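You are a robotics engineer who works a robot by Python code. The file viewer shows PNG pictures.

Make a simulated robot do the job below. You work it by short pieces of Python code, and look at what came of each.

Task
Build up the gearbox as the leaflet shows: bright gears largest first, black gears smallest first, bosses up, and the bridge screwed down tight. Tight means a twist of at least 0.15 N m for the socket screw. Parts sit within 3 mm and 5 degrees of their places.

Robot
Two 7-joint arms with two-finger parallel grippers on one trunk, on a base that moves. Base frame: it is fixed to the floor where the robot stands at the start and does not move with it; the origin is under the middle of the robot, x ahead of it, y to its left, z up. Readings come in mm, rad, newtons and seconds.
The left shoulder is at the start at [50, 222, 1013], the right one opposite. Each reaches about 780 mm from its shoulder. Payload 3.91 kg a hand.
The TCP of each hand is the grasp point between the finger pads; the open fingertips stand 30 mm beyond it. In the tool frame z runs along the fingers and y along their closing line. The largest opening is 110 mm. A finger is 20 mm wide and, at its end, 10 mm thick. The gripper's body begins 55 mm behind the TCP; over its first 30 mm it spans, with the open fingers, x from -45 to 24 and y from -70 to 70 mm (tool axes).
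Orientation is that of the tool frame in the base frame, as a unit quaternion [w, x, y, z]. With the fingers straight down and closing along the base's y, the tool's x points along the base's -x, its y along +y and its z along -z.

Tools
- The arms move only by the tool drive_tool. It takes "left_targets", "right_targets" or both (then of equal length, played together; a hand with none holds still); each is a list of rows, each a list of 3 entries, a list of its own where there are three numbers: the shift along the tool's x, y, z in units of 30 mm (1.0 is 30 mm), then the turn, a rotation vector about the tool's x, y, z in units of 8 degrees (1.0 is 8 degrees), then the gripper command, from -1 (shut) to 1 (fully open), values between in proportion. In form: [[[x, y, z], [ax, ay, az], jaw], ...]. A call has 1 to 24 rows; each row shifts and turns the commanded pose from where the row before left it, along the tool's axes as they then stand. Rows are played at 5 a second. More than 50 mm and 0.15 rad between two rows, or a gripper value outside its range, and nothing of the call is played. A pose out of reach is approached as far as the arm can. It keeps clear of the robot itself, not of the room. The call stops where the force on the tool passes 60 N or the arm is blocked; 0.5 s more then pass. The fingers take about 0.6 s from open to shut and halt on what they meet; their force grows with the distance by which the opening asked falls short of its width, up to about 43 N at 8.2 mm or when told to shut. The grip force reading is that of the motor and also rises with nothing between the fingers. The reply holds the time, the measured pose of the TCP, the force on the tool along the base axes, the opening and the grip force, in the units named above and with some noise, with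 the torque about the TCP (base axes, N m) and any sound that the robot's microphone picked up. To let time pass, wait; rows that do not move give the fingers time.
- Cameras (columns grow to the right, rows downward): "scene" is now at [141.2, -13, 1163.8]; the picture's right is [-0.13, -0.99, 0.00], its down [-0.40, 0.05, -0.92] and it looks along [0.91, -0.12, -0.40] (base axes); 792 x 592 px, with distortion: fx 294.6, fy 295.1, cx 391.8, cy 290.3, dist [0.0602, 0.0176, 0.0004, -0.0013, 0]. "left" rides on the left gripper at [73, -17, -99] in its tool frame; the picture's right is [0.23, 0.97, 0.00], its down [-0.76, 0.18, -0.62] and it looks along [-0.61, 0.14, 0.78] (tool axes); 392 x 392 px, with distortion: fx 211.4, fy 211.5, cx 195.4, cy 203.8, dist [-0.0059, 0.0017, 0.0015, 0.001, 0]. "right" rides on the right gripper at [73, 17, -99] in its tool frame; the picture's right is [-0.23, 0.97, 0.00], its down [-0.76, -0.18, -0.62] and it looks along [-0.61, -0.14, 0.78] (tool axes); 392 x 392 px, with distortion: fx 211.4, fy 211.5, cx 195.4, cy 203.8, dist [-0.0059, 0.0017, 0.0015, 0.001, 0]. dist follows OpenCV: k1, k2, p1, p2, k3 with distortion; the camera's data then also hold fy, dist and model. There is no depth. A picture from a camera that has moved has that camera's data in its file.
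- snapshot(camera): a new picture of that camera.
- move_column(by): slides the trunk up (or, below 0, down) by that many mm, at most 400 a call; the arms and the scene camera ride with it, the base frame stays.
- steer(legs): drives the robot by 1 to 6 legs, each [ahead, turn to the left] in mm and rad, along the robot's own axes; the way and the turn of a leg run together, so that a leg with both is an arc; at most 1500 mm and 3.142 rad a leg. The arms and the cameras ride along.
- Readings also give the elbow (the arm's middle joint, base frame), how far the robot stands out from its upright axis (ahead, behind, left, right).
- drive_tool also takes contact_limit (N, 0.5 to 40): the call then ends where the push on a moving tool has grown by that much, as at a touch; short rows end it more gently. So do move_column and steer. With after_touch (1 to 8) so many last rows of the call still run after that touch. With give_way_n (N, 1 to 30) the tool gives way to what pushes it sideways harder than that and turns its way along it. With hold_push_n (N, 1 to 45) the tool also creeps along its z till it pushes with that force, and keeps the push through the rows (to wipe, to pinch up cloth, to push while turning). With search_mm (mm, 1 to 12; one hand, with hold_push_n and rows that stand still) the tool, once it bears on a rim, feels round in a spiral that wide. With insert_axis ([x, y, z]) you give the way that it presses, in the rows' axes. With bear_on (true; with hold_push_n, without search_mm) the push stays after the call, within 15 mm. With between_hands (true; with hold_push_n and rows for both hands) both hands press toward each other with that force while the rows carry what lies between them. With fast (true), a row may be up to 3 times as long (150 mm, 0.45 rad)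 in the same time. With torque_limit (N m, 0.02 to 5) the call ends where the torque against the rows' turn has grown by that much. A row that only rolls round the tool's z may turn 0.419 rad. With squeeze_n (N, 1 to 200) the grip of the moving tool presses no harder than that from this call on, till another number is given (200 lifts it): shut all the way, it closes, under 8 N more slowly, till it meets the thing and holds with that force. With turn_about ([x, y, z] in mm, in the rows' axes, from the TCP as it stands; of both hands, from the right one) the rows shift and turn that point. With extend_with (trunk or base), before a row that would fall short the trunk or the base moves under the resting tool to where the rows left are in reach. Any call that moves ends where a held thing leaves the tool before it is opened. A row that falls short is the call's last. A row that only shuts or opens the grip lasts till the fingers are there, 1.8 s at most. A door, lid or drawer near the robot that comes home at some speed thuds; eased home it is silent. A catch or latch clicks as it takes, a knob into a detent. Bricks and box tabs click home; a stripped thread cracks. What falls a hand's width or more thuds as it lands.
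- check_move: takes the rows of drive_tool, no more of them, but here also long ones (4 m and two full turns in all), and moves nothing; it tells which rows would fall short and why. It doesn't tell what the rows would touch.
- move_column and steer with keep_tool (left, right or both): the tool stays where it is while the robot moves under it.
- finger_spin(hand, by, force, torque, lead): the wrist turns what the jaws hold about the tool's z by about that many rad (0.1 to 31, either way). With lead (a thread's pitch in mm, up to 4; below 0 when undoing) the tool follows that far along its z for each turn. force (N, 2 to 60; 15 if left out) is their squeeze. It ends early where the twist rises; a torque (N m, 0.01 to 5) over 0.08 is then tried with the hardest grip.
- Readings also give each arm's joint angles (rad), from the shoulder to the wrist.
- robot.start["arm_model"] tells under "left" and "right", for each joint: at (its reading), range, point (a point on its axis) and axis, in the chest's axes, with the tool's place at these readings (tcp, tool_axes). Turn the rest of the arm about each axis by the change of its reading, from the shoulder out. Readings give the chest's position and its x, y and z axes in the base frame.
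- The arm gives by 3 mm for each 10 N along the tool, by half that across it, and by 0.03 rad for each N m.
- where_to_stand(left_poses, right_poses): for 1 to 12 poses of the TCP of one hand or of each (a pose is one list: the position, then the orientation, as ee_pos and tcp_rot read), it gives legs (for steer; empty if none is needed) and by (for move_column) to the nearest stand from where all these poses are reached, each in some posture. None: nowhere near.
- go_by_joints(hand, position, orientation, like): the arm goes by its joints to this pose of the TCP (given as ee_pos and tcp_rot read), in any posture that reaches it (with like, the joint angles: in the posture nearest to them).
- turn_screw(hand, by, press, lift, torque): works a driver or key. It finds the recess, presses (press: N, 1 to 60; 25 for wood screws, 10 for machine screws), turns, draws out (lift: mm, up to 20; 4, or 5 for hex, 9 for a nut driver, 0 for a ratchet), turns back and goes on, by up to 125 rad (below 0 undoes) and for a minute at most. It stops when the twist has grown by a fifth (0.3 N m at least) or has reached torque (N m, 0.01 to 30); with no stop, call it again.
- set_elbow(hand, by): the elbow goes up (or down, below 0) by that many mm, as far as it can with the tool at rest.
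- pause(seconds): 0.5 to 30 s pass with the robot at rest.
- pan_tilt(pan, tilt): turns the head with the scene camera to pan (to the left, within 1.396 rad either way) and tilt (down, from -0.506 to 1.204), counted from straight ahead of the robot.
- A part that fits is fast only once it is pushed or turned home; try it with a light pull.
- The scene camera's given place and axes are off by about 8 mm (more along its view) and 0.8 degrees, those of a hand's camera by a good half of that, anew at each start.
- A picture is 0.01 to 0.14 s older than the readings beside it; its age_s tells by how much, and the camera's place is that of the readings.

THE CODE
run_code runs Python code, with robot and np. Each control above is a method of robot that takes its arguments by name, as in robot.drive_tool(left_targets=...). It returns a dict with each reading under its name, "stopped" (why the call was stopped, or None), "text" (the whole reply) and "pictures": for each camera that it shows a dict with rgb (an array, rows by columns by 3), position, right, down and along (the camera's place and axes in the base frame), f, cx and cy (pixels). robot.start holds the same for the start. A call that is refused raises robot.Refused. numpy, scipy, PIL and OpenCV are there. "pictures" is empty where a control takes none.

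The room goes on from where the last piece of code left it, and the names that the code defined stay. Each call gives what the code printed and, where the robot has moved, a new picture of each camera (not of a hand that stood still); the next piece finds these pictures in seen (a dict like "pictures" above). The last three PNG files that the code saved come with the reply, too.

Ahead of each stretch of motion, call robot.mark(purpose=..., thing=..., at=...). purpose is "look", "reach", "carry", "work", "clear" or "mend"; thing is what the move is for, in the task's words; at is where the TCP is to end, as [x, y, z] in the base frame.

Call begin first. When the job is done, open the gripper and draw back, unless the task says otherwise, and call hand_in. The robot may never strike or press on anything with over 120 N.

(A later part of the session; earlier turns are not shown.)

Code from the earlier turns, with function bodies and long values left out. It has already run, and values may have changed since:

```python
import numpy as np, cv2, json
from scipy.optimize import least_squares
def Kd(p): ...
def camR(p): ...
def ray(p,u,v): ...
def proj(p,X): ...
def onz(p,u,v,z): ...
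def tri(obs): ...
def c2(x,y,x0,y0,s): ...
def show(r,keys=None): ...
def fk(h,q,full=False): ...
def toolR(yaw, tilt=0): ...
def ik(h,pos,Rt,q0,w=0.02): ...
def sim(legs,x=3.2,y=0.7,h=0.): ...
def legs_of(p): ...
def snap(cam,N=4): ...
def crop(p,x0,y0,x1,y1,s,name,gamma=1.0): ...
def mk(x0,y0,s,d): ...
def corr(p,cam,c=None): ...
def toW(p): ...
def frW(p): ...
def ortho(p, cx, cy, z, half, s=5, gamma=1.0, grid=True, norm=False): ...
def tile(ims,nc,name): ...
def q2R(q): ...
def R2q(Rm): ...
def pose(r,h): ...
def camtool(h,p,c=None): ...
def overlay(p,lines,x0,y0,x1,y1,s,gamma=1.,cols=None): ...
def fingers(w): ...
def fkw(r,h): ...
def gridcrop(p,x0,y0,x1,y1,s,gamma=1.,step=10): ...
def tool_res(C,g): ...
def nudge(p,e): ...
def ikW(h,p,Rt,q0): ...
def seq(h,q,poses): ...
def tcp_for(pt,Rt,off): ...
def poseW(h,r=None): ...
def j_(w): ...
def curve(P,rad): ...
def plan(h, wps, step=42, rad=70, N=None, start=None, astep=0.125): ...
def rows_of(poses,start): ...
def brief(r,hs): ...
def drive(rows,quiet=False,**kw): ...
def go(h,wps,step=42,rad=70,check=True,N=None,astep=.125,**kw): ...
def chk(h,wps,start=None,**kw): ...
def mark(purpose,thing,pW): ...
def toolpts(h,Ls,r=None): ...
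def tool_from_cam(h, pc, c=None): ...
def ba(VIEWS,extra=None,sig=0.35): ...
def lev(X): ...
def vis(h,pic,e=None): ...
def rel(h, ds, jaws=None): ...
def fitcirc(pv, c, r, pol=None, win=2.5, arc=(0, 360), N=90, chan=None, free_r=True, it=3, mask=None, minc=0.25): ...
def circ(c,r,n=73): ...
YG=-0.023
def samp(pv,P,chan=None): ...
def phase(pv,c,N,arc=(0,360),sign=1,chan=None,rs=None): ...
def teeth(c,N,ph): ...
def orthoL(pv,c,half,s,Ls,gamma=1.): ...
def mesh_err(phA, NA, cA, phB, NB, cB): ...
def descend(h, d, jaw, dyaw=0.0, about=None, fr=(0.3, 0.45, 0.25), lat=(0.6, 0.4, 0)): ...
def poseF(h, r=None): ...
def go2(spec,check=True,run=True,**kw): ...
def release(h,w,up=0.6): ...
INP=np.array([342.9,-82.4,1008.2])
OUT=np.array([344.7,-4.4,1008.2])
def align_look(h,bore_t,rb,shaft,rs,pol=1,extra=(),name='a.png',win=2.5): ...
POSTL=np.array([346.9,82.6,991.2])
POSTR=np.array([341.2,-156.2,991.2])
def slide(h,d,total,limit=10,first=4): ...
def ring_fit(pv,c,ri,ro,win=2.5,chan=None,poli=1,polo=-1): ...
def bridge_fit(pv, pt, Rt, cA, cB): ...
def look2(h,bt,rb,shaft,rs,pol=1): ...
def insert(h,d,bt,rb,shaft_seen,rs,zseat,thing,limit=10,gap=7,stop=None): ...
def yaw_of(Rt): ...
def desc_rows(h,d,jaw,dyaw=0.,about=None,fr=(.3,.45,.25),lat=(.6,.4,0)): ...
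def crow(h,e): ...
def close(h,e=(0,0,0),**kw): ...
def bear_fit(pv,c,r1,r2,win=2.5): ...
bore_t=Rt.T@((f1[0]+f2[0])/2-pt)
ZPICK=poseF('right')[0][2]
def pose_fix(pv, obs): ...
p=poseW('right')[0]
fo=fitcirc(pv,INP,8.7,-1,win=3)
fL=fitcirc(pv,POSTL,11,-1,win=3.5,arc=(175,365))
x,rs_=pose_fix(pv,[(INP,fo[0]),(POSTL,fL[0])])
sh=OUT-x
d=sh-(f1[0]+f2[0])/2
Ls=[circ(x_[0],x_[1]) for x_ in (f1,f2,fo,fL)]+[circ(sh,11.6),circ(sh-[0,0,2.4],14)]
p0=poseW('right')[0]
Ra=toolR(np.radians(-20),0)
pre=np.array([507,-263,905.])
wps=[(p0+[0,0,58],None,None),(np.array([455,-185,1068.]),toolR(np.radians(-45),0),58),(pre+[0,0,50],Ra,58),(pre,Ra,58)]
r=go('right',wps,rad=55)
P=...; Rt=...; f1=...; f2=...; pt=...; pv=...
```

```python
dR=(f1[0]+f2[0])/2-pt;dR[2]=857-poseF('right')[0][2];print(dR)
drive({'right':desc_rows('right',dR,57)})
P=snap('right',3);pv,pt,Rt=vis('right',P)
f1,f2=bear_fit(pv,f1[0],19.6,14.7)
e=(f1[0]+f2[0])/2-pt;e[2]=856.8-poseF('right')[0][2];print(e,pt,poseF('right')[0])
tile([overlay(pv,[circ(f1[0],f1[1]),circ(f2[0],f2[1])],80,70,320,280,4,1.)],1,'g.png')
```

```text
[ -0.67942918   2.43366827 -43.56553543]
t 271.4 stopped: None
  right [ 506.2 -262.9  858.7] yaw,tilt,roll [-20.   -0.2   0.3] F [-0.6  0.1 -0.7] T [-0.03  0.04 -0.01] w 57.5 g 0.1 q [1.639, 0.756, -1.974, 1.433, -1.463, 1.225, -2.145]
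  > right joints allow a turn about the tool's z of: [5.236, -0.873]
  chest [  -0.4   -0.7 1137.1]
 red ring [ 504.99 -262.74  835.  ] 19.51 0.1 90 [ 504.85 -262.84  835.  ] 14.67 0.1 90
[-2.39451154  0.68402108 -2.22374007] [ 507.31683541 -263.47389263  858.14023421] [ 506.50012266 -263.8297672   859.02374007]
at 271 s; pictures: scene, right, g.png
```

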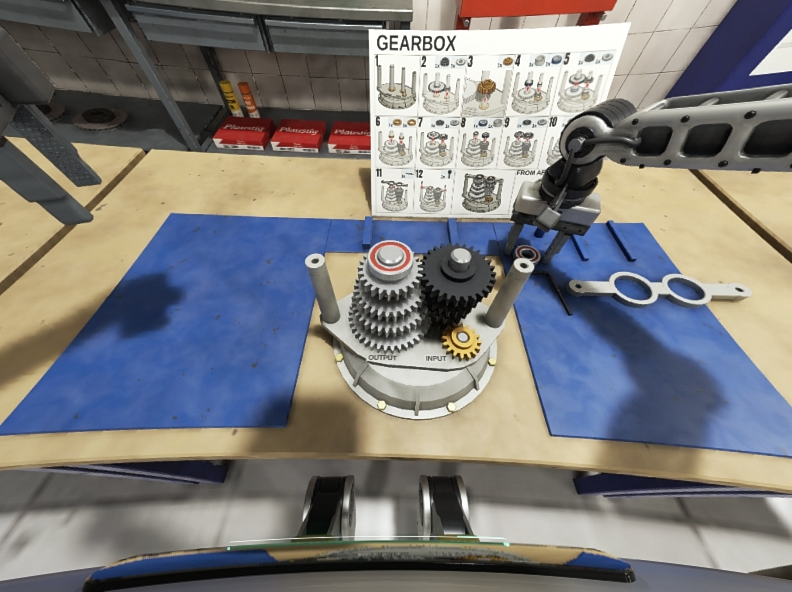

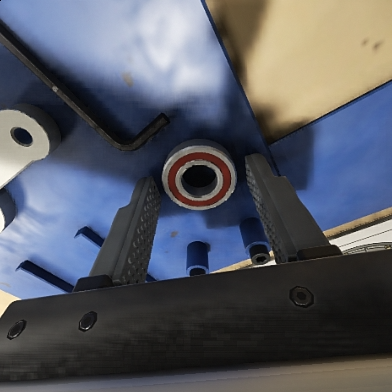

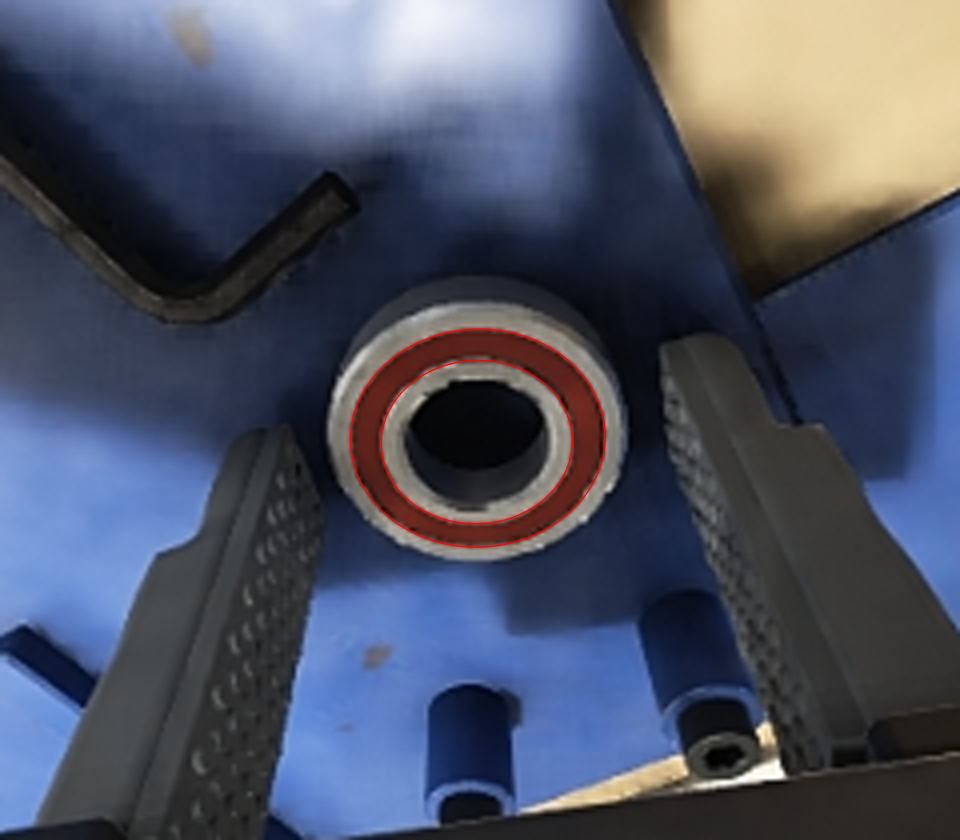

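```python
e[:2]*=.8
r=close('right',e)
P=snap('right',3);pv,pt,Rt=vis('right',P);ZPICK=poseF('right')[0][2]
c0=f1[0].copy();c0[2]=pt[2]-(ZPICK-835.8)
f1,f2=bear_fit(pv,c0,19.6,14.7)
bore_t=Rt.T@((f1[0]+f2[0])/2-pt);print(bore_t,ZPICK,pt)
if 43<r['right_gripper_width']<47:
    RV=toolR(np.radians(-20),0);p0,R0=poseW('right')
    hov=tcp_for(INP+[0,-1,12+8],RV,bore_t);print(hov)
    wps=[(p0+[0,0,80],None,None),(np.array([450,-190,1070.]),RV,None),(hov+[20,-16,16],RV,None),(hov,RV,None)]
    mark('carry','small bearing',hov)
    r=go('right',wps,rad=70)
    if r is not None:
        P=snap('right',3);pv,pt,Rt=vis('right',P)
        f1,f2=bear_fit(pv,pt+Rt@bore_t,19.6,14.7)
        fo=fitcirc(pv,OUT,11.6,-1,win=4);fR=fitcirc(pv,POSTR,11,-1,win=4);fL=fitcirc(pv,POSTL,11,-1,win=4)
        print(pt,poseF('right')[0]);print(fo,fR,fL,sep='\n')
        x,rs_=pose_fix(pv,[(OUT,fo[0]),(POSTR,fR[0])]);print(x,rs_);sh=INP-x;d=sh-(f1[0]+f2[0])/2;print('d',d)
        Ls=[circ(x_[0],x_[1]) for x_ in (f1,f2,fo,fL,fR)]+[circ(sh,8.7),circ(sh-[0,0,2.4],11)]
        tile([overlay(pv,Ls,30,40,392,280,3,1.),overlay(pv,Ls,150,120,250,230,7,1.)],2,'d.png')
```

```text
t 272.8 stopped: None
  right [ 504.5 -264.2  856.4] yaw,tilt,roll [-20.   -0.2   0.3] F [0.4 0.  0.1] T [-0.01  0.01  0.02] w 44.5 g 42.8 q [1.635, 0.759, -1.976, 1.443, -1.47, 1.218, -2.136]
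  > right joints allow a turn about the tool's z of: [5.236, -0.873]
  chest [  -0.3   -0.6 1137.1]
 red ring [ 505.35 -262.47  835.81] 19.57 0.09 90 [ 505.26 -262.53  835.81] 14.65 0.1 90
[-0.24534616 -0.02576473 20.70326981] 856.5036491130409 [ 505.09412108 -262.46592753  856.51674841]
[ 342.67826208  -83.29187574 1048.90326981]
t 275.5 stopped: None
  right [ 339.5  -80.2 1051.4] yaw,tilt,roll [-20.    0.2  -0.2] F [ 0.5 -0.1 -1. ] T [-0.01  0.03 -0.01] w 44.5 g 42.9 q [2.114, 0.548, -1.77, 2.04, -1.119, 1.461, -1.375]
  > right joints allow a turn about the tool's z of: [5.061, -1.745]
  chest [   0.1   -0.9 1132.4]
 red ring [ 340.79  -79.91 1029.61] 19.64 0.1 90 [ 340.71  -79.92 1029.61] 14.66 0.1 90
[ 340.40833107  -79.6820736  1050.31076565] [ 339.8462723   -80.98868919 1051.24020389]
(array([ 342.61195757,   -4.47791978, 1008.2       ]), np.float64(14.06226118412998), 0.20153343990838035, 84)
(array([ 340.17102782, -154.93937038,  991.2       ]), np.float64(10.61653601861466), 0.10130046033455908, 72)
(array([349.67115025,  81.20300379, 991.2       ]), np.float64(8.590822068429475), 0.36307847396459003, 41)
[ 0.94795581 -0.27679639  1.32159709] [-0.48  0.03  0.48 -0.03]
d [  1.20064663  -2.21129961 -22.73072975]
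at 275 s; pictures: scene, right
```

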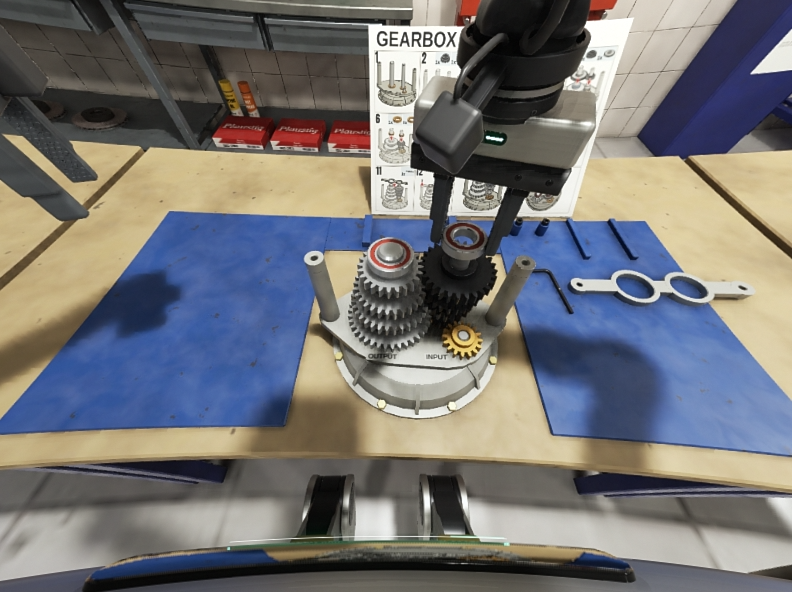

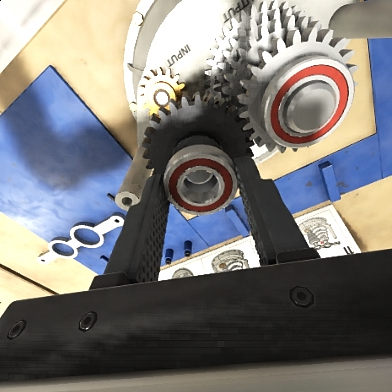

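```python
OB=np.array([OUT[0],OUT[1],1000.4])
def ref_small(pv,pt,Rt):
    f1,f2=bear_fit(pv,pt+Rt@bore_t,19.6,14.7)
    g1,g2=bear_fit(pv,OB,22.7,17.7,win=3.5);fR=fitcirc(pv,POSTR,11,-1,win=4);print(fR)
    x,rs_=pose_fix(pv,[(OB,(g1[0]+g2[0])/2),(POSTR,fR[0])]);print(x,rs_);sh=INP-x;d=sh-(f1[0]+f2[0])/2;print('d',d)
    Ls=[circ(x_[0],x_[1]) for x_ in (f1,f2,g1,g2,fR)]+[circ(sh,8.7),circ(sh-[0,0,2.4],11)]
    tile([overlay(pv,Ls,90,40,370,240,4,1.),overlay(pv,Ls,150,130,250,220,7,1.)],1,'d.png');return d
d=ref_small(pv,pt,Rt)
```

```text
red ring [ 340.79  -79.91 1029.61] 19.64 0.1 90 [ 340.71  -79.92 1029.61] 14.66 0.1 90
 red ring [ 344.48   -3.98 1000.4 ] 22.54 0.08 90 [ 344.35   -4.15 1000.4 ] 17.7 0.1 90
(array([ 340.17102782, -154.93937038,  991.2       ]), np.float64(10.61653601861466), 0.10130046033455908, 72)
[ 0.27827275 -0.59457036  0.8359206 ] [ 0.4  -0.02 -0.4   0.02]
d [  1.87032969  -1.89352564 -22.24505326]
at 275 s; pictures: d.png
```

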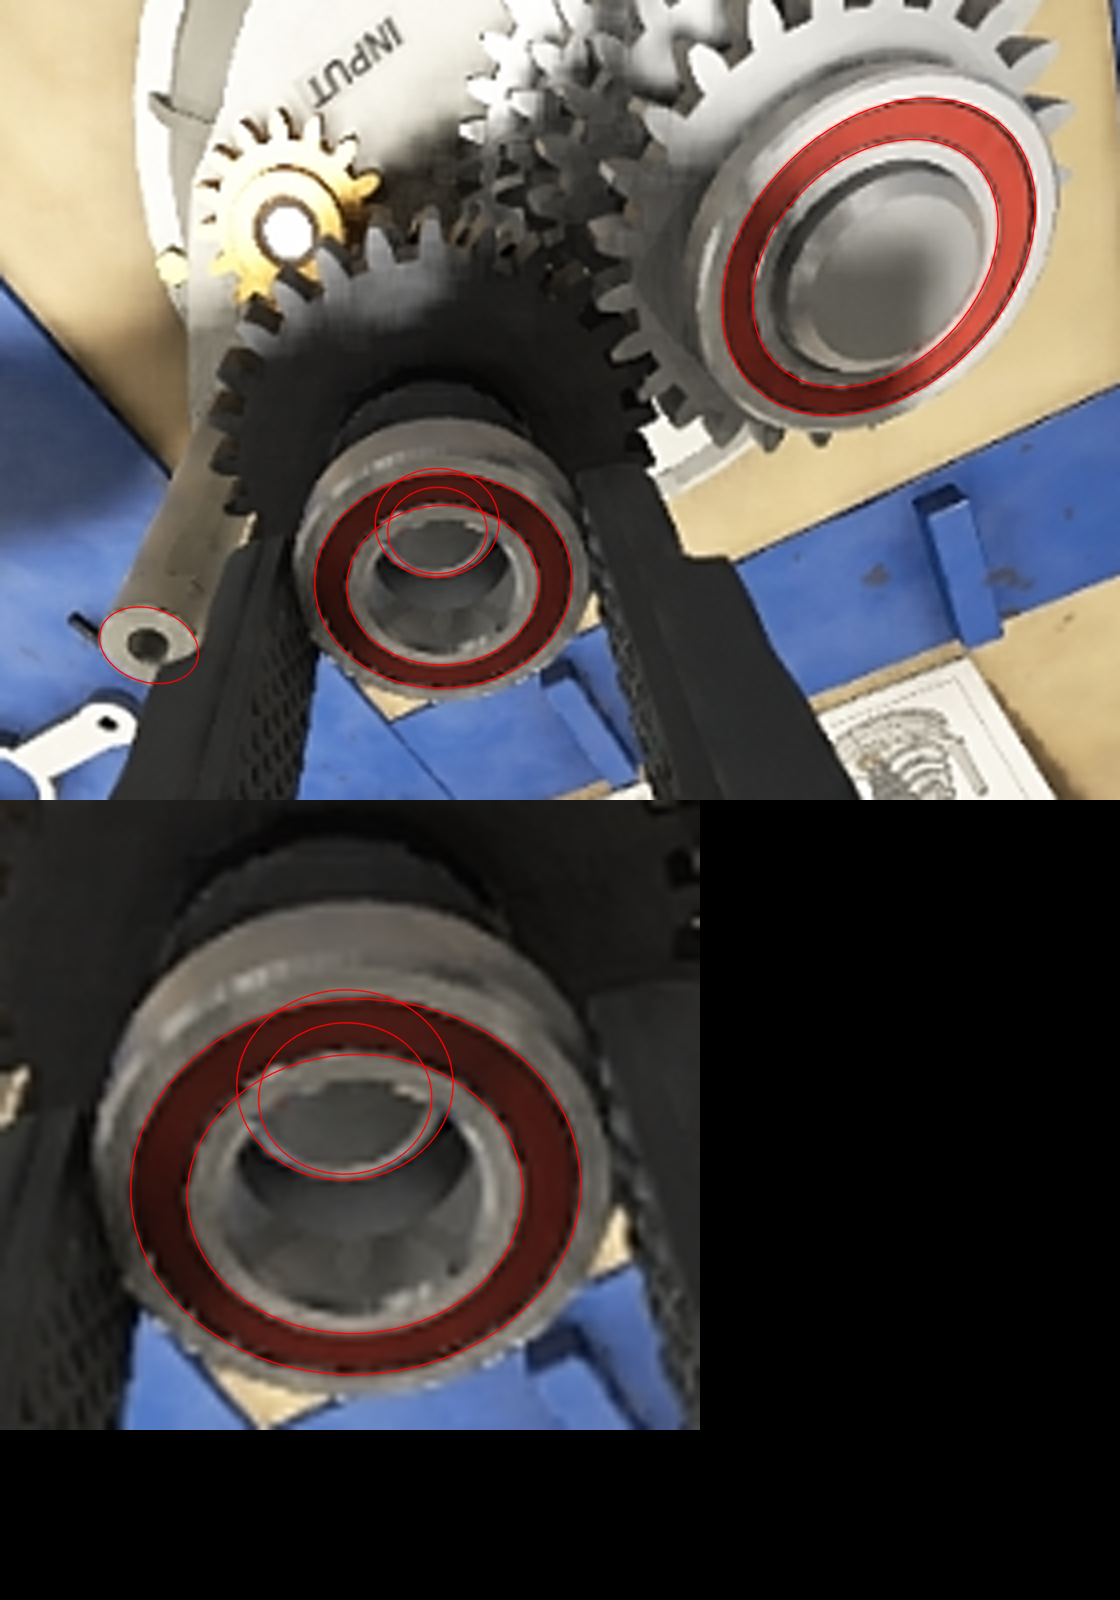

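```python
d[2]=0
p=poseW('right')[0];mark('carry','small bearing',[p[0]+d[0],p[1]+d[1],ZPICK+165])
drive({'right':rel('right',[d*.9+[0,0,-3.5],[0,0,-3.]])})
P=snap('right',3);pv,pt,Rt=vis('right',P)
d=ref_small(pv,pt,Rt)
if np.linalg.norm(d[:2])<2:
    r=slide('right',d*.7,poseF('right')[0][2]-(ZPICK+165)+5,10,first=1.5)
    print('rise',poseF('right')[0][2]-ZPICK)
```

```text
t 276.2 stopped: None
  right [ 342.   -81.6 1043.1] yaw,tilt,roll [-20.    0.1  -0.2] F [ 0.2 -0.  -1.3] T [-0.01 -0.    0.02] w 44.5 g 43.0 q [2.094, 0.552, -1.782, 2.042, -1.141, 1.449, -1.379]
  > right joints allow a turn about the tool's z of: [4.887, -1.745]
  chest [   0.1   -0.7 1132.4]
 red ring [ 343.88  -81.48 1021.74] 19.59 0.1 90 [ 343.82  -81.56 1021.74] 14.66 0.1 90
 red ring [ 344.65   -3.92 1000.4 ] 22.61 0.01 90 [ 344.55   -4.09 1000.4 ] 17.75 0.1 90
(array([ 340.14092193, -155.51712535,  991.2       ]), np.float64(10.66396907228369), 0.12484562027722124, 70)
[ 0.48632359 -0.48730925  0.20785399] [ 0.48 -0.03 -0.48  0.03]
d [ -1.43521198  -0.39256436 -13.74441629]
t 278.2 stopped: stopped in row 6 (right hand): the force on the tool changed by as much as was asked; the commanded pose now lies on the row's line, as far along as the tool got
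  right [ 341.1  -82.9 1023.3] yaw,tilt,roll [-19.9   0.4  -0.3] F [-1.1 -3.9  1.4] T [-0.05 -0.01 -0.04] w 44.5 g 43.2 q [2.066, 0.548, -1.82, 2.07, -1.192, 1.401, -1.358]
  > right joints allow a turn about the tool's z of: [4.887, -1.745]
  > stopped in row 6 (right hand): the force on the tool changed by as much as was asked; the commanded pose now lies on the row's line, as far along as the tool got
  chest [  -0.5   -0.9 1132. ]
z [ 341.4  -83.  1021.8]
rise 165.32676707304722
at 278 s; pictures: scene, right, d.png
```

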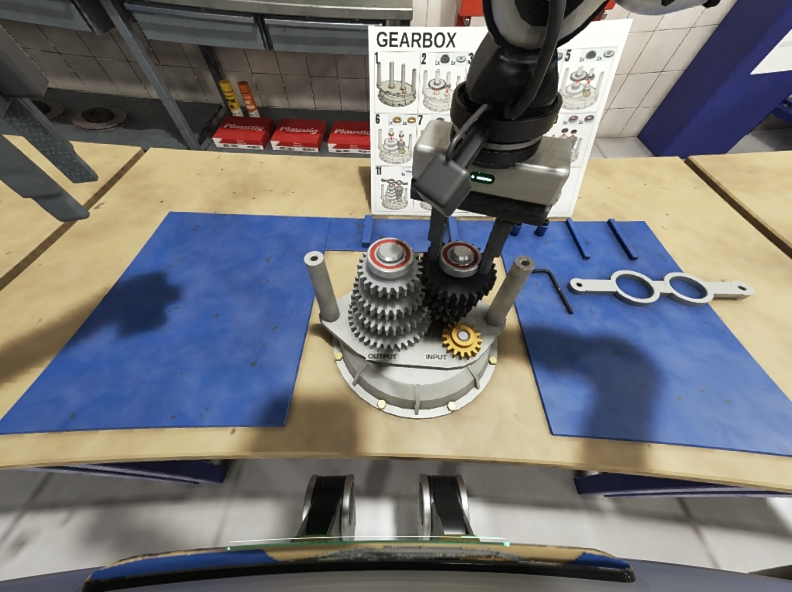

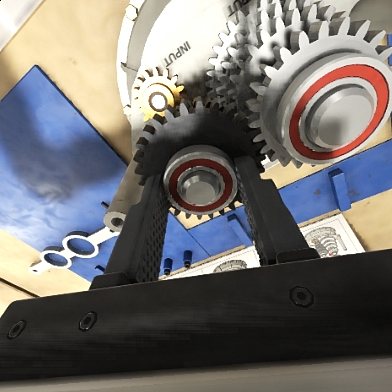

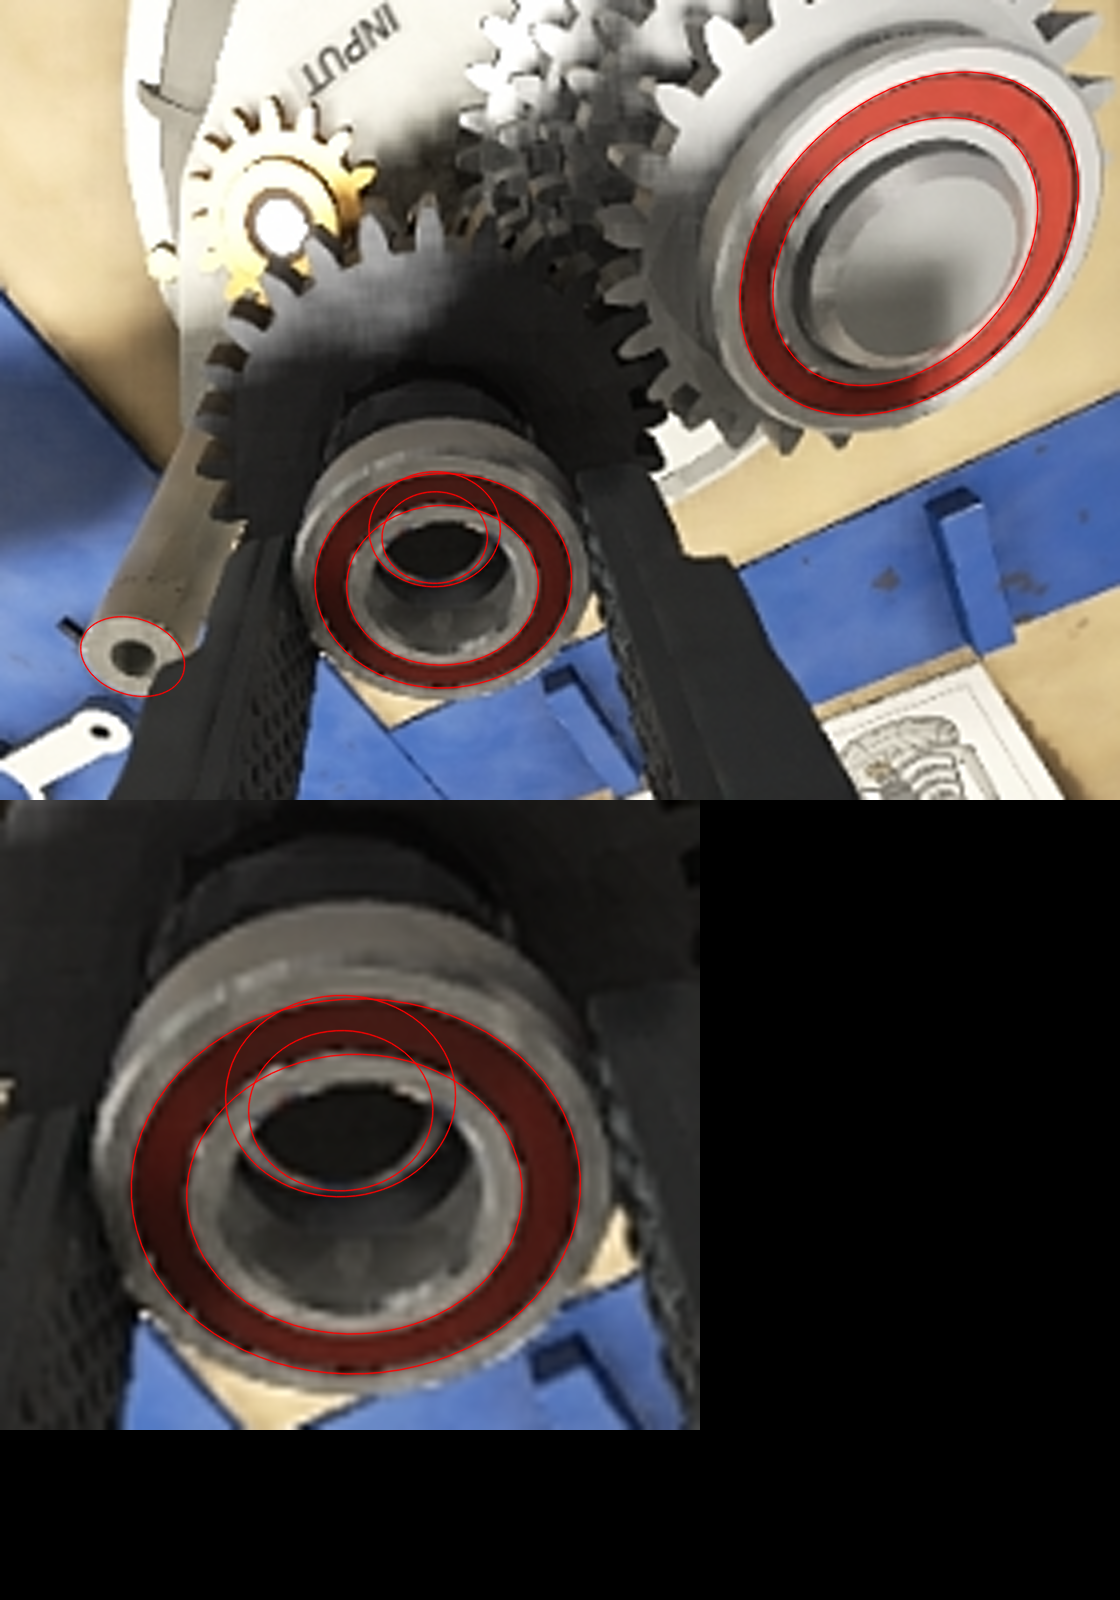

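```python
p0=poseW('right')[0]
mark('clear','small bearing',p0+[0,0,45])
release('right',55)
p0=poseW('right')[0]
Ra=toolR(np.radians(-91.3),0);pre=np.array([425,-453,908.])
wps=[(p0+[0,0,56],None,None),(np.array([385,-300,1062.]),toolR(np.radians(-65),0),48),(pre+[0,0,50],Ra,46),(pre,Ra,46)]
mark('reach','bridge',pre-[0,0,52])
r=go('right',wps,rad=55)
if r is not None:
    P=snap('right',3);pv,pt,Rt=vis('right',P)
    cA,cB=bridge_fit(pv,pt,Rt,[426,-412,836.3],[424,-490,836.3])
    print(pt,poseF('right')[0],np.degrees(yaw_of(Rt)),np.degrees(np.arctan2(*(cA-cB)[1::-1]))-90)
    tile([overlay(pv,[circ(cA,26.8),circ(cB,23.4)],40,0,360,300,4,1.)],1,'h.png')
```

```text
t 279.5 stopped: None
  right [ 341.5  -82.6 1021.7] yaw,tilt,roll [-19.9   0.2  -0.3] F [-0.1 -0.4  0. ] T [ 0.   -0.01  0.01] w 54.4 g 0.0 q [2.066, 0.548, -1.819, 2.07, -1.192, 1.401, -1.358]
  > right joints allow a turn about the tool's z of: [4.887, -1.745]
  chest [  -0.3   -0.6 1132.1]
t 282.8 stopped: None
  right [ 426.5 -453.   906.2] yaw,tilt,roll [-91.3  -0.3  -0.1] F [-0.2 -0.2 -0.4] T [-0.04 -0.   -0.01] w 46.9 g 0.1 q [1.906, 1.279, -2.112, 1.557, -1.466, 1.354, -1.309]
  > right joints allow a turn about the tool's z of: [4.189, -1.571]
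  chest [  -0.3   -0.6 1131.8]
 A [ 427.76 -411.81  834.3 ] 27.11 0.3 outer [ 427.16 -411.86  834.26] 34.07  B [ 425.27 -489.77  834.3 ] 23.54 0.19 in tool [40.62 -1.16 71.41] [-37.38  -1.8   71.07]
[ 428.13829676 -452.75705066  905.52883661] [ 426.93714348 -453.6693612   905.88805275] -91.3616537889997 -1.8257294432054891
at 283 s; pictures: scene, right, h.png
```

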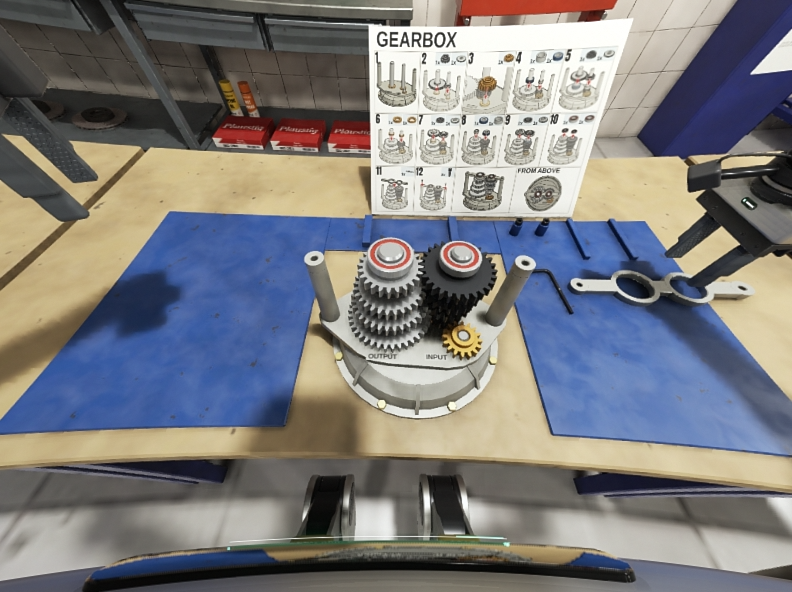

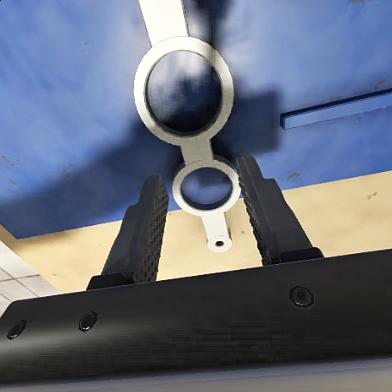

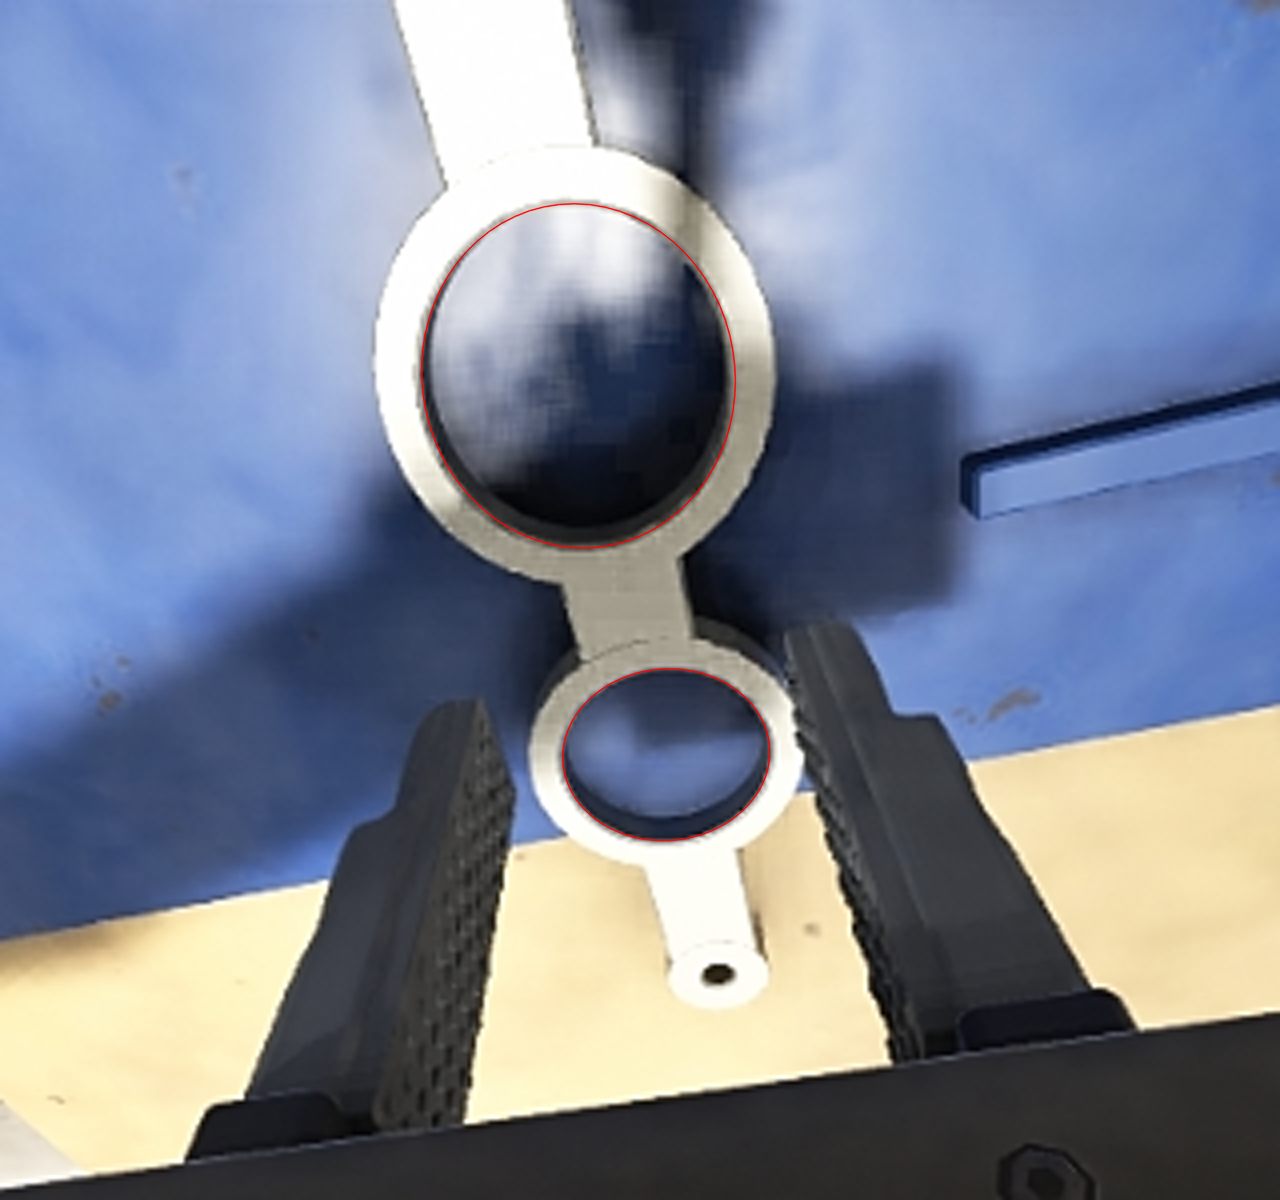

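```python
u_=(cA-cB)/np.linalg.norm(cA-cB);g_=cA-40.9*u_
dR=g_-pt;dR[2]=856.3-poseF('right')[0][2];print(dR)
drive({'right':desc_rows('right',dR,46)})
P=snap('right',3);pv,pt,Rt=vis('right',P)
cA,cB=bridge_fit(pv,pt,Rt,cA+[0,0,1.5],cB+[0,0,1.5])
u_=(cA-cB)/np.linalg.norm(cA-cB);e=cA-40.9*u_-pt;e[2]=856.2-poseF('right')[0][2];print('e',e,pt,poseF('right')[0])
tile([overlay(pv,[circ(cA,26.8),circ(cB,23.4)],40,0,360,300,3.5,1.)],1,'h.png')
```

```text
[ -1.68286787   0.07116511 -49.58805275]
t 283.7 stopped: None
  right [ 425.7 -452.5  856.5] yaw,tilt,roll [-91.3  -0.3  -0.1] F [-0.3  0.8  1. ] T [ 0.03  0.02 -0.01] w 46.9 g 0.1 q [1.784, 1.25, -2.131, 1.524, -1.477, 1.216, -1.311]
  > right joints allow a turn about the tool's z of: [4.363, -1.571]
  chest [  -0.4   -0.7 1131.8]
 A [ 427.55 -411.31  835.7 ] 26.52 0.19 outer [ 426.93 -411.89  835.7 ] 33.79  B [ 425.02 -489.27  835.7 ] 23.27 0.11 in tool [41.72 -0.67 21.06] [-36.27  -1.44  20.86]
e [-1.10660159  0.90512448 -0.41130483] [ 427.32792934 -453.09030497  856.65406963] [ 426.38296403 -453.40327983  856.61130483]
at 284 s; pictures: scene, right, h.png
```

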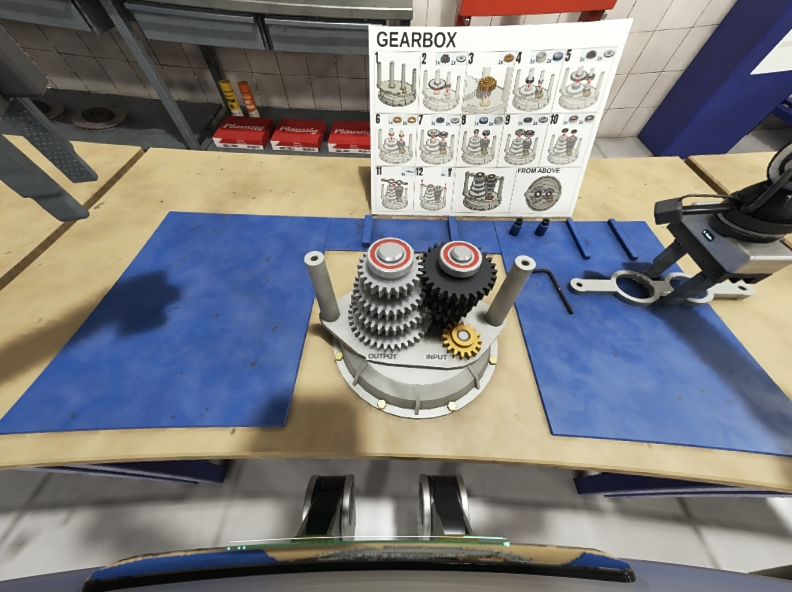

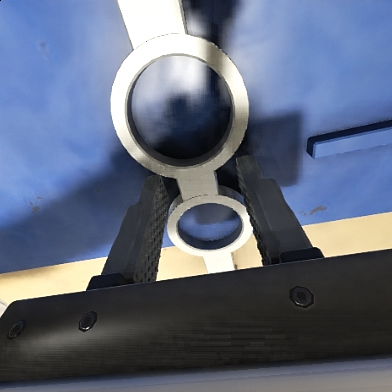

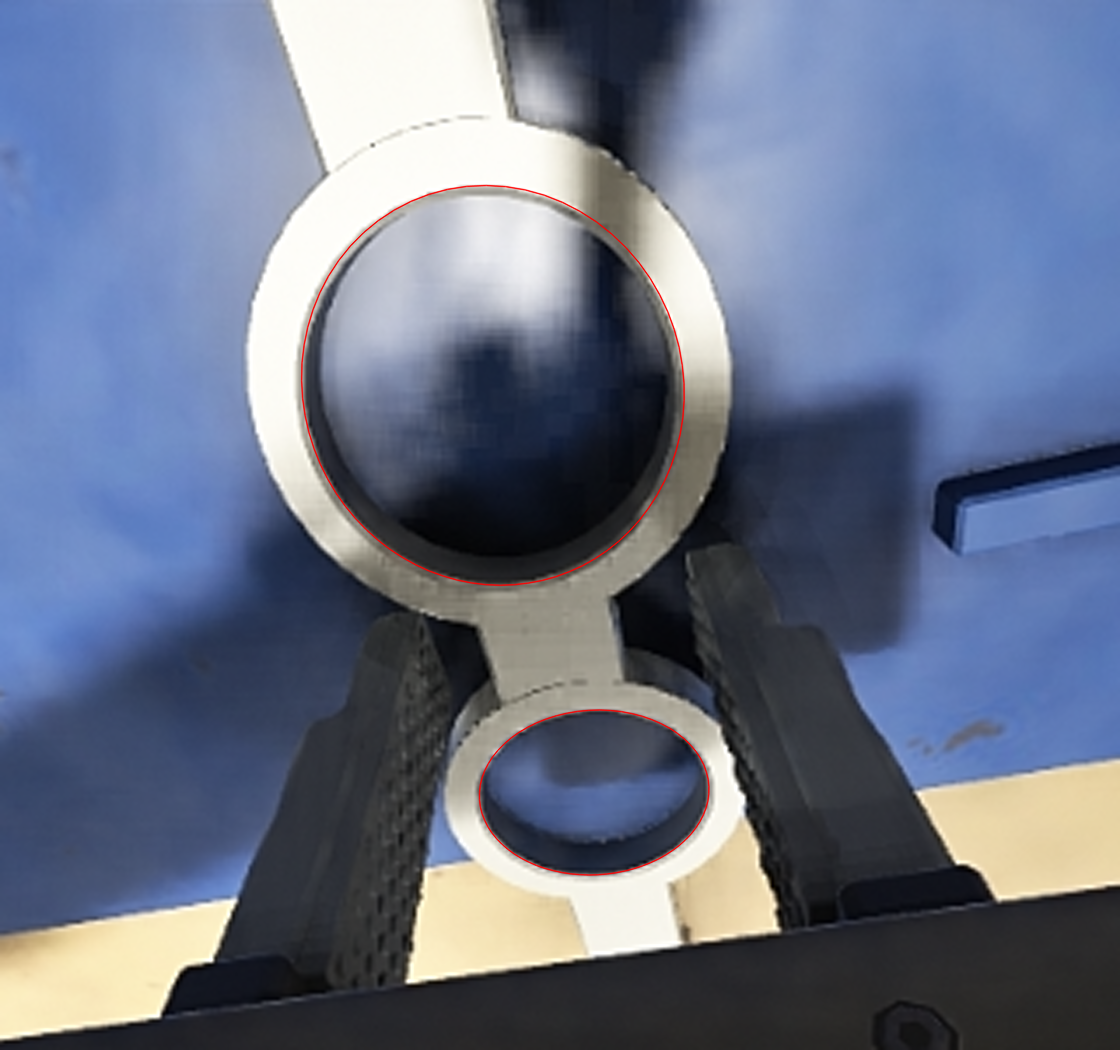

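```python
r=close('right',e*.7)
P=snap('right',3);pv,pt,Rt=vis('right',P);ZPICK=poseF('right')[0][2]
cA,cB=bridge_fit(pv,pt,Rt,cA,cB)
tA=Rt.T@(cA-pt);tBb=Rt.T@(cB-pt);print(ZPICK)
if 24<r['right_gripper_width']<30:
    yb=np.arctan2(*(cA-cB)[1::-1])-np.pi/2;print('bridge yaw',np.degrees(yb))
    RV=toolR(yaw_of(Rt)+YG-yb,0);p0,R0=poseW('right')
    hov=tcp_for(np.array([OUT[0]+1,OUT[1]-2.5,1001+9+12]),RV,tA);print(hov,np.degrees(yaw_of(RV)))
    wps=[(p0+[0,0,90],None,None),(np.array([400,-370,1072.]),RV,None),(hov+[4,-36,26],RV,None),(hov,RV,None)]
    mark('carry','bridge',hov)
    r=go('right',wps,rad=70,step=38)
    if r is not None:
        P=snap('right',3);pv,pt,Rt=vis('right',P)
        cA,cB=bridge_fit(pv,pt,Rt,pt+Rt@tA,pt+Rt@tBb)
        g1,g2=bear_fit(pv,OB,22.7,17.7,win=4)
        IB=np.array([INP[0],INP[1],1000.4]);h1,h2=bear_fit(pv,IB,19.6,14.7,win=4)
        Ls=[circ(cA,26.5),circ(cB,23.4)]+[circ(x_[0],x_[1]) for x_ in (g1,g2,h1,h2)]
        tile([overlay(pv,Ls,70,0,320,290,4.5,1.)],1,'h.png')
```

```text
t 289.2 stopped: None
  right [ 424.8 -451.8  857.9] yaw,tilt,roll [-91.3  -0.2  -0. ] F [0.5 0.9 0.9] T [-0.04  0.02 -0.03] w 26.6 g 42.7 q [1.784, 1.253, -2.131, 1.534, -1.482, 1.216, -1.302]
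  > right joints allow a turn about the tool's z of: [4.189, -1.571]
  chest [  -0.3   -0.6 1131.8]
 A [ 427.3  -411.1   836.36] 26.24 0.1 outer [ 427.12 -411.55  836.35] 33.9  B [ 425.54 -489.08  836.36] 23.36 0.11 in tool [41.    0.16 21.37] [-37.     0.09  21.11]
857.0864213739942
bridge yaw -1.2927715762147167
[ 344.63240969  -47.88504717 1043.37472796] -91.272704555109
t 293.2 stopped: None
  right [ 341.7  -48.4 1042. ] yaw,tilt,roll [-91.3  -0.2   0.1] F [ 0.1  0.6 -2.2] T [-0.04  0.01  0.01] w 26.7 g 42.8 q [2.1, 0.436, -1.791, 1.988, -1.124, 1.401, -0.087]
  > right joints allow a turn about the tool's z of: [3.84, -2.967]
  chest [   0.6   -0.1 1133.6]
 A [ 344.13   -6.43 1021.99] 26.16 0.29 outer [ 344.52   -6.55 1021.96] 32.75  B [ 342.62  -84.42 1022.18] 23.9 0.2 in tool [41.91  0.02 19.12] [-36.09   0.31  18.87]
 red ring [ 345.01   -5.17 1000.4 ] 22.52 0.1 80 [ 345.04   -5.08 1000.4 ] 17.79 0.1 90
 red ring [ 343.07  -83.38 1000.4 ] 19.68 0.33 64 [ 342.38  -83.98 1000.4 ] 14.13 0.36 72
at 294 s; pictures: scene, right, h.png
```

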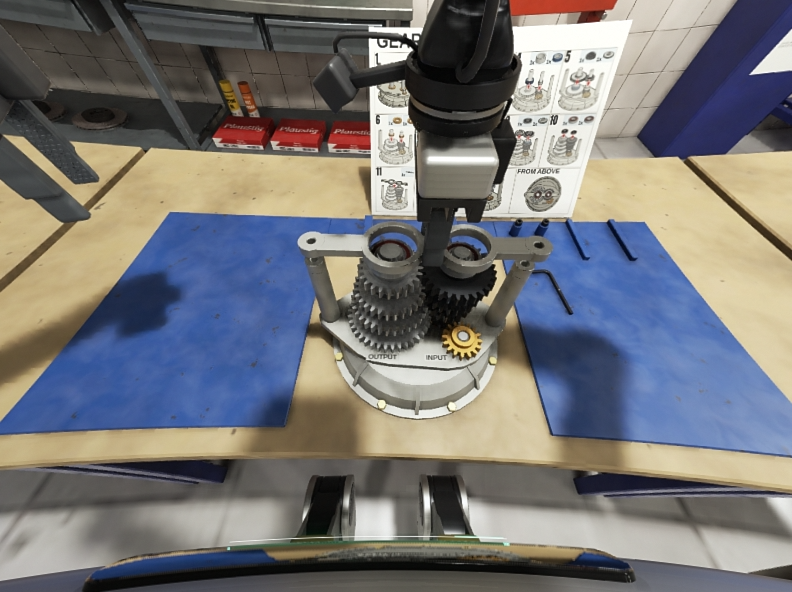

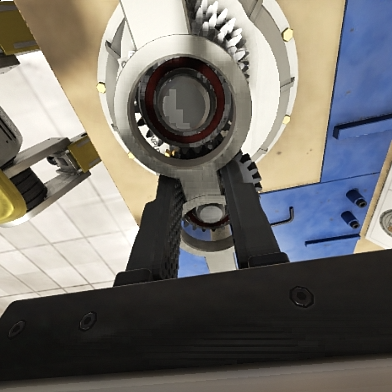

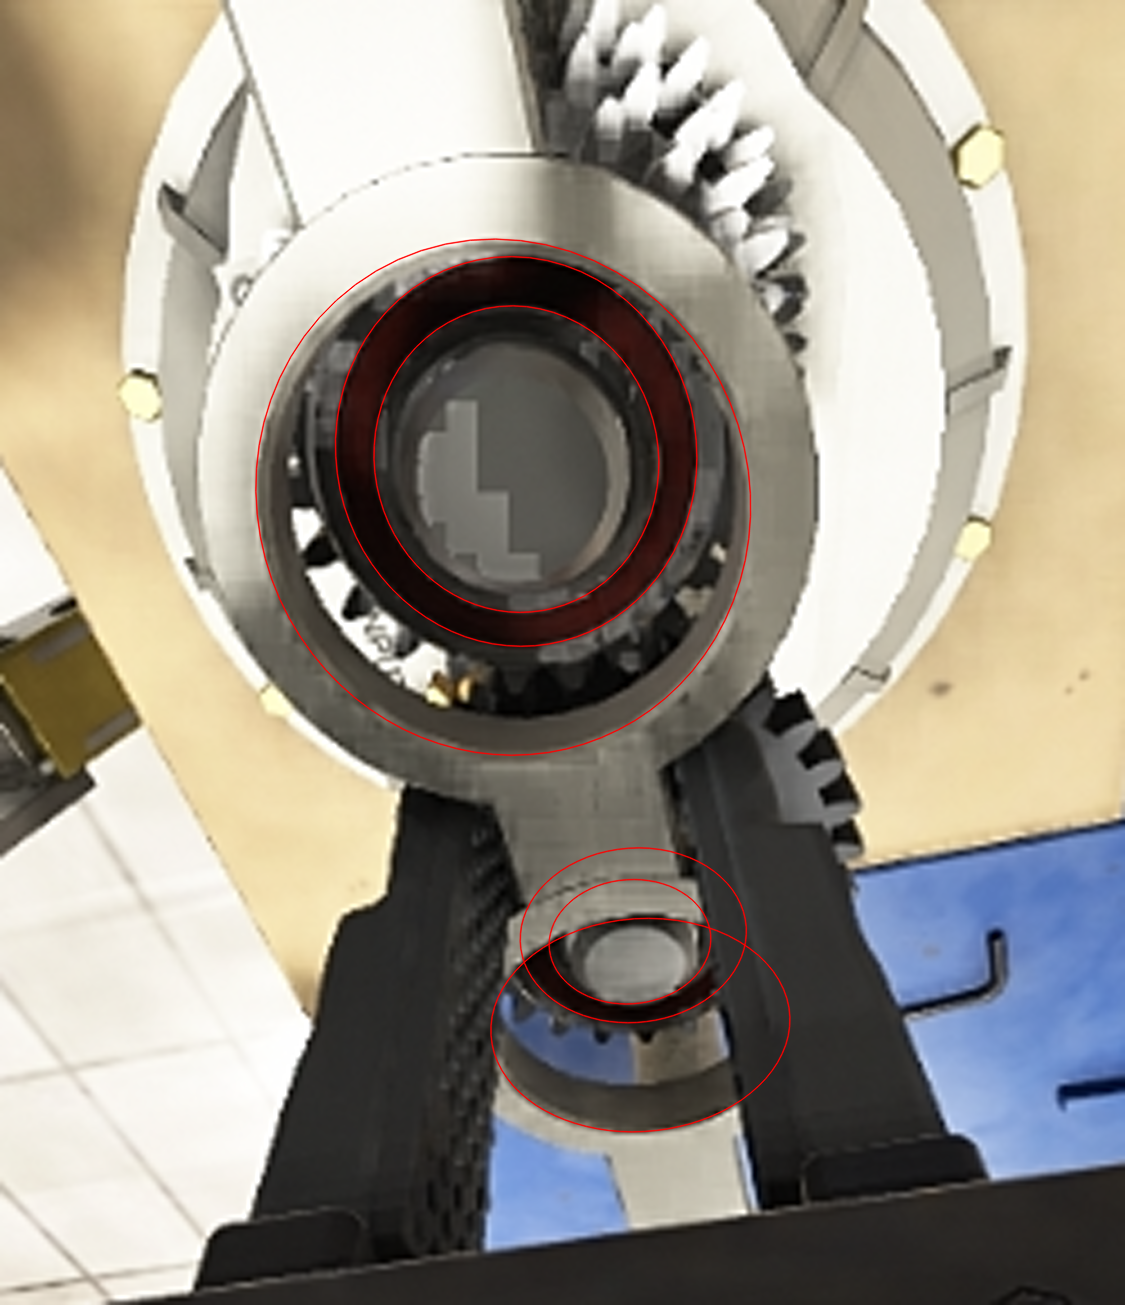

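```python
cA0=pt+Rt@tA;cB0=pt+Rt@tBb;print(cA0,cB0,pt)
fAo=fitcirc(pv,cA0,33.9,None,win=1.5,arc=[(-30,60),(120,215)],free_r=False);print(fAo)
hh=fitcirc(pv,h1[0],19.6,1,win=2,chan=[-.3,1,0],arc=(205,325),free_r=False);hh2=fitcirc(pv,h1[0],14.7,-1,win=2,chan=[-.3,1,0],arc=(200,330),free_r=False);print(hh,hh2)
ft=fitcirc(pv,[342.9,-83.4,1008.2],8.7,-1,win=2,arc=(150,390));print(ft)
s_=corr(snap('scene',4),'scene')
hL=cA0+87*(cA0-cB0)/78;hR=cB0-73.8*(cA0-cB0)/78
for nm,c_,r_ in(('hL',hL,4.5),('hR',hR,4.5)):
    print(nm,c_.round(2),fitcirc(s_,c_,r_,1,win=2.5))
Ls=[circ(cA0,26.3),circ(cA0,33.9),circ(cB0,23.4),circ(hh[0],19.6),circ(ft[0],ft[1])]
tile([overlay(pv,Ls,90,20,290,270,3.5,1.),overlay(s_,[circ(cA0,26.3),circ(cB0,23.4),circ(hL,4.5),circ(hR,4.5),circ(POSTL,11),circ(POSTR,11)],285,210,565,300,5,1.)],1,'h.png')
```

```text
[ 344.24831155   -7.34877096 1019.74096804] [ 342.39039357  -85.32639746 1019.93566439] [ 343.11811063  -48.35112119 1041.07926125]
(array([ 344.28042061,   -7.8248802 , 1019.74096804]), 33.9, 0.10463871157558202, 47)
(array([ 342.67568779,  -83.34099034, 1000.4       ]), 19.6, 0.23852738419248354, 28) (array([ 343.1340961 ,  -83.54273683, 1000.4       ]), 14.7, 0.19734686352748199, 32)
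(array([ 343.14667941,  -82.52419973, 1008.2       ]), np.float64(8.525985108212547), 0.10007593776368484, 60)
hL [ 346.32   79.63 1019.52] (array([ 345.07744149,   78.2377995 , 1019.52380672]), np.float64(4.336516002464249), 0.12799259971237742, 90)
hR [ 340.63 -159.11 1020.12] (array([ 339.99827133, -158.72491087, 1020.11987709]), np.float64(4.763755857931846), 0.21163616219333425, 90)
at 296 s; pictures: h.png
```

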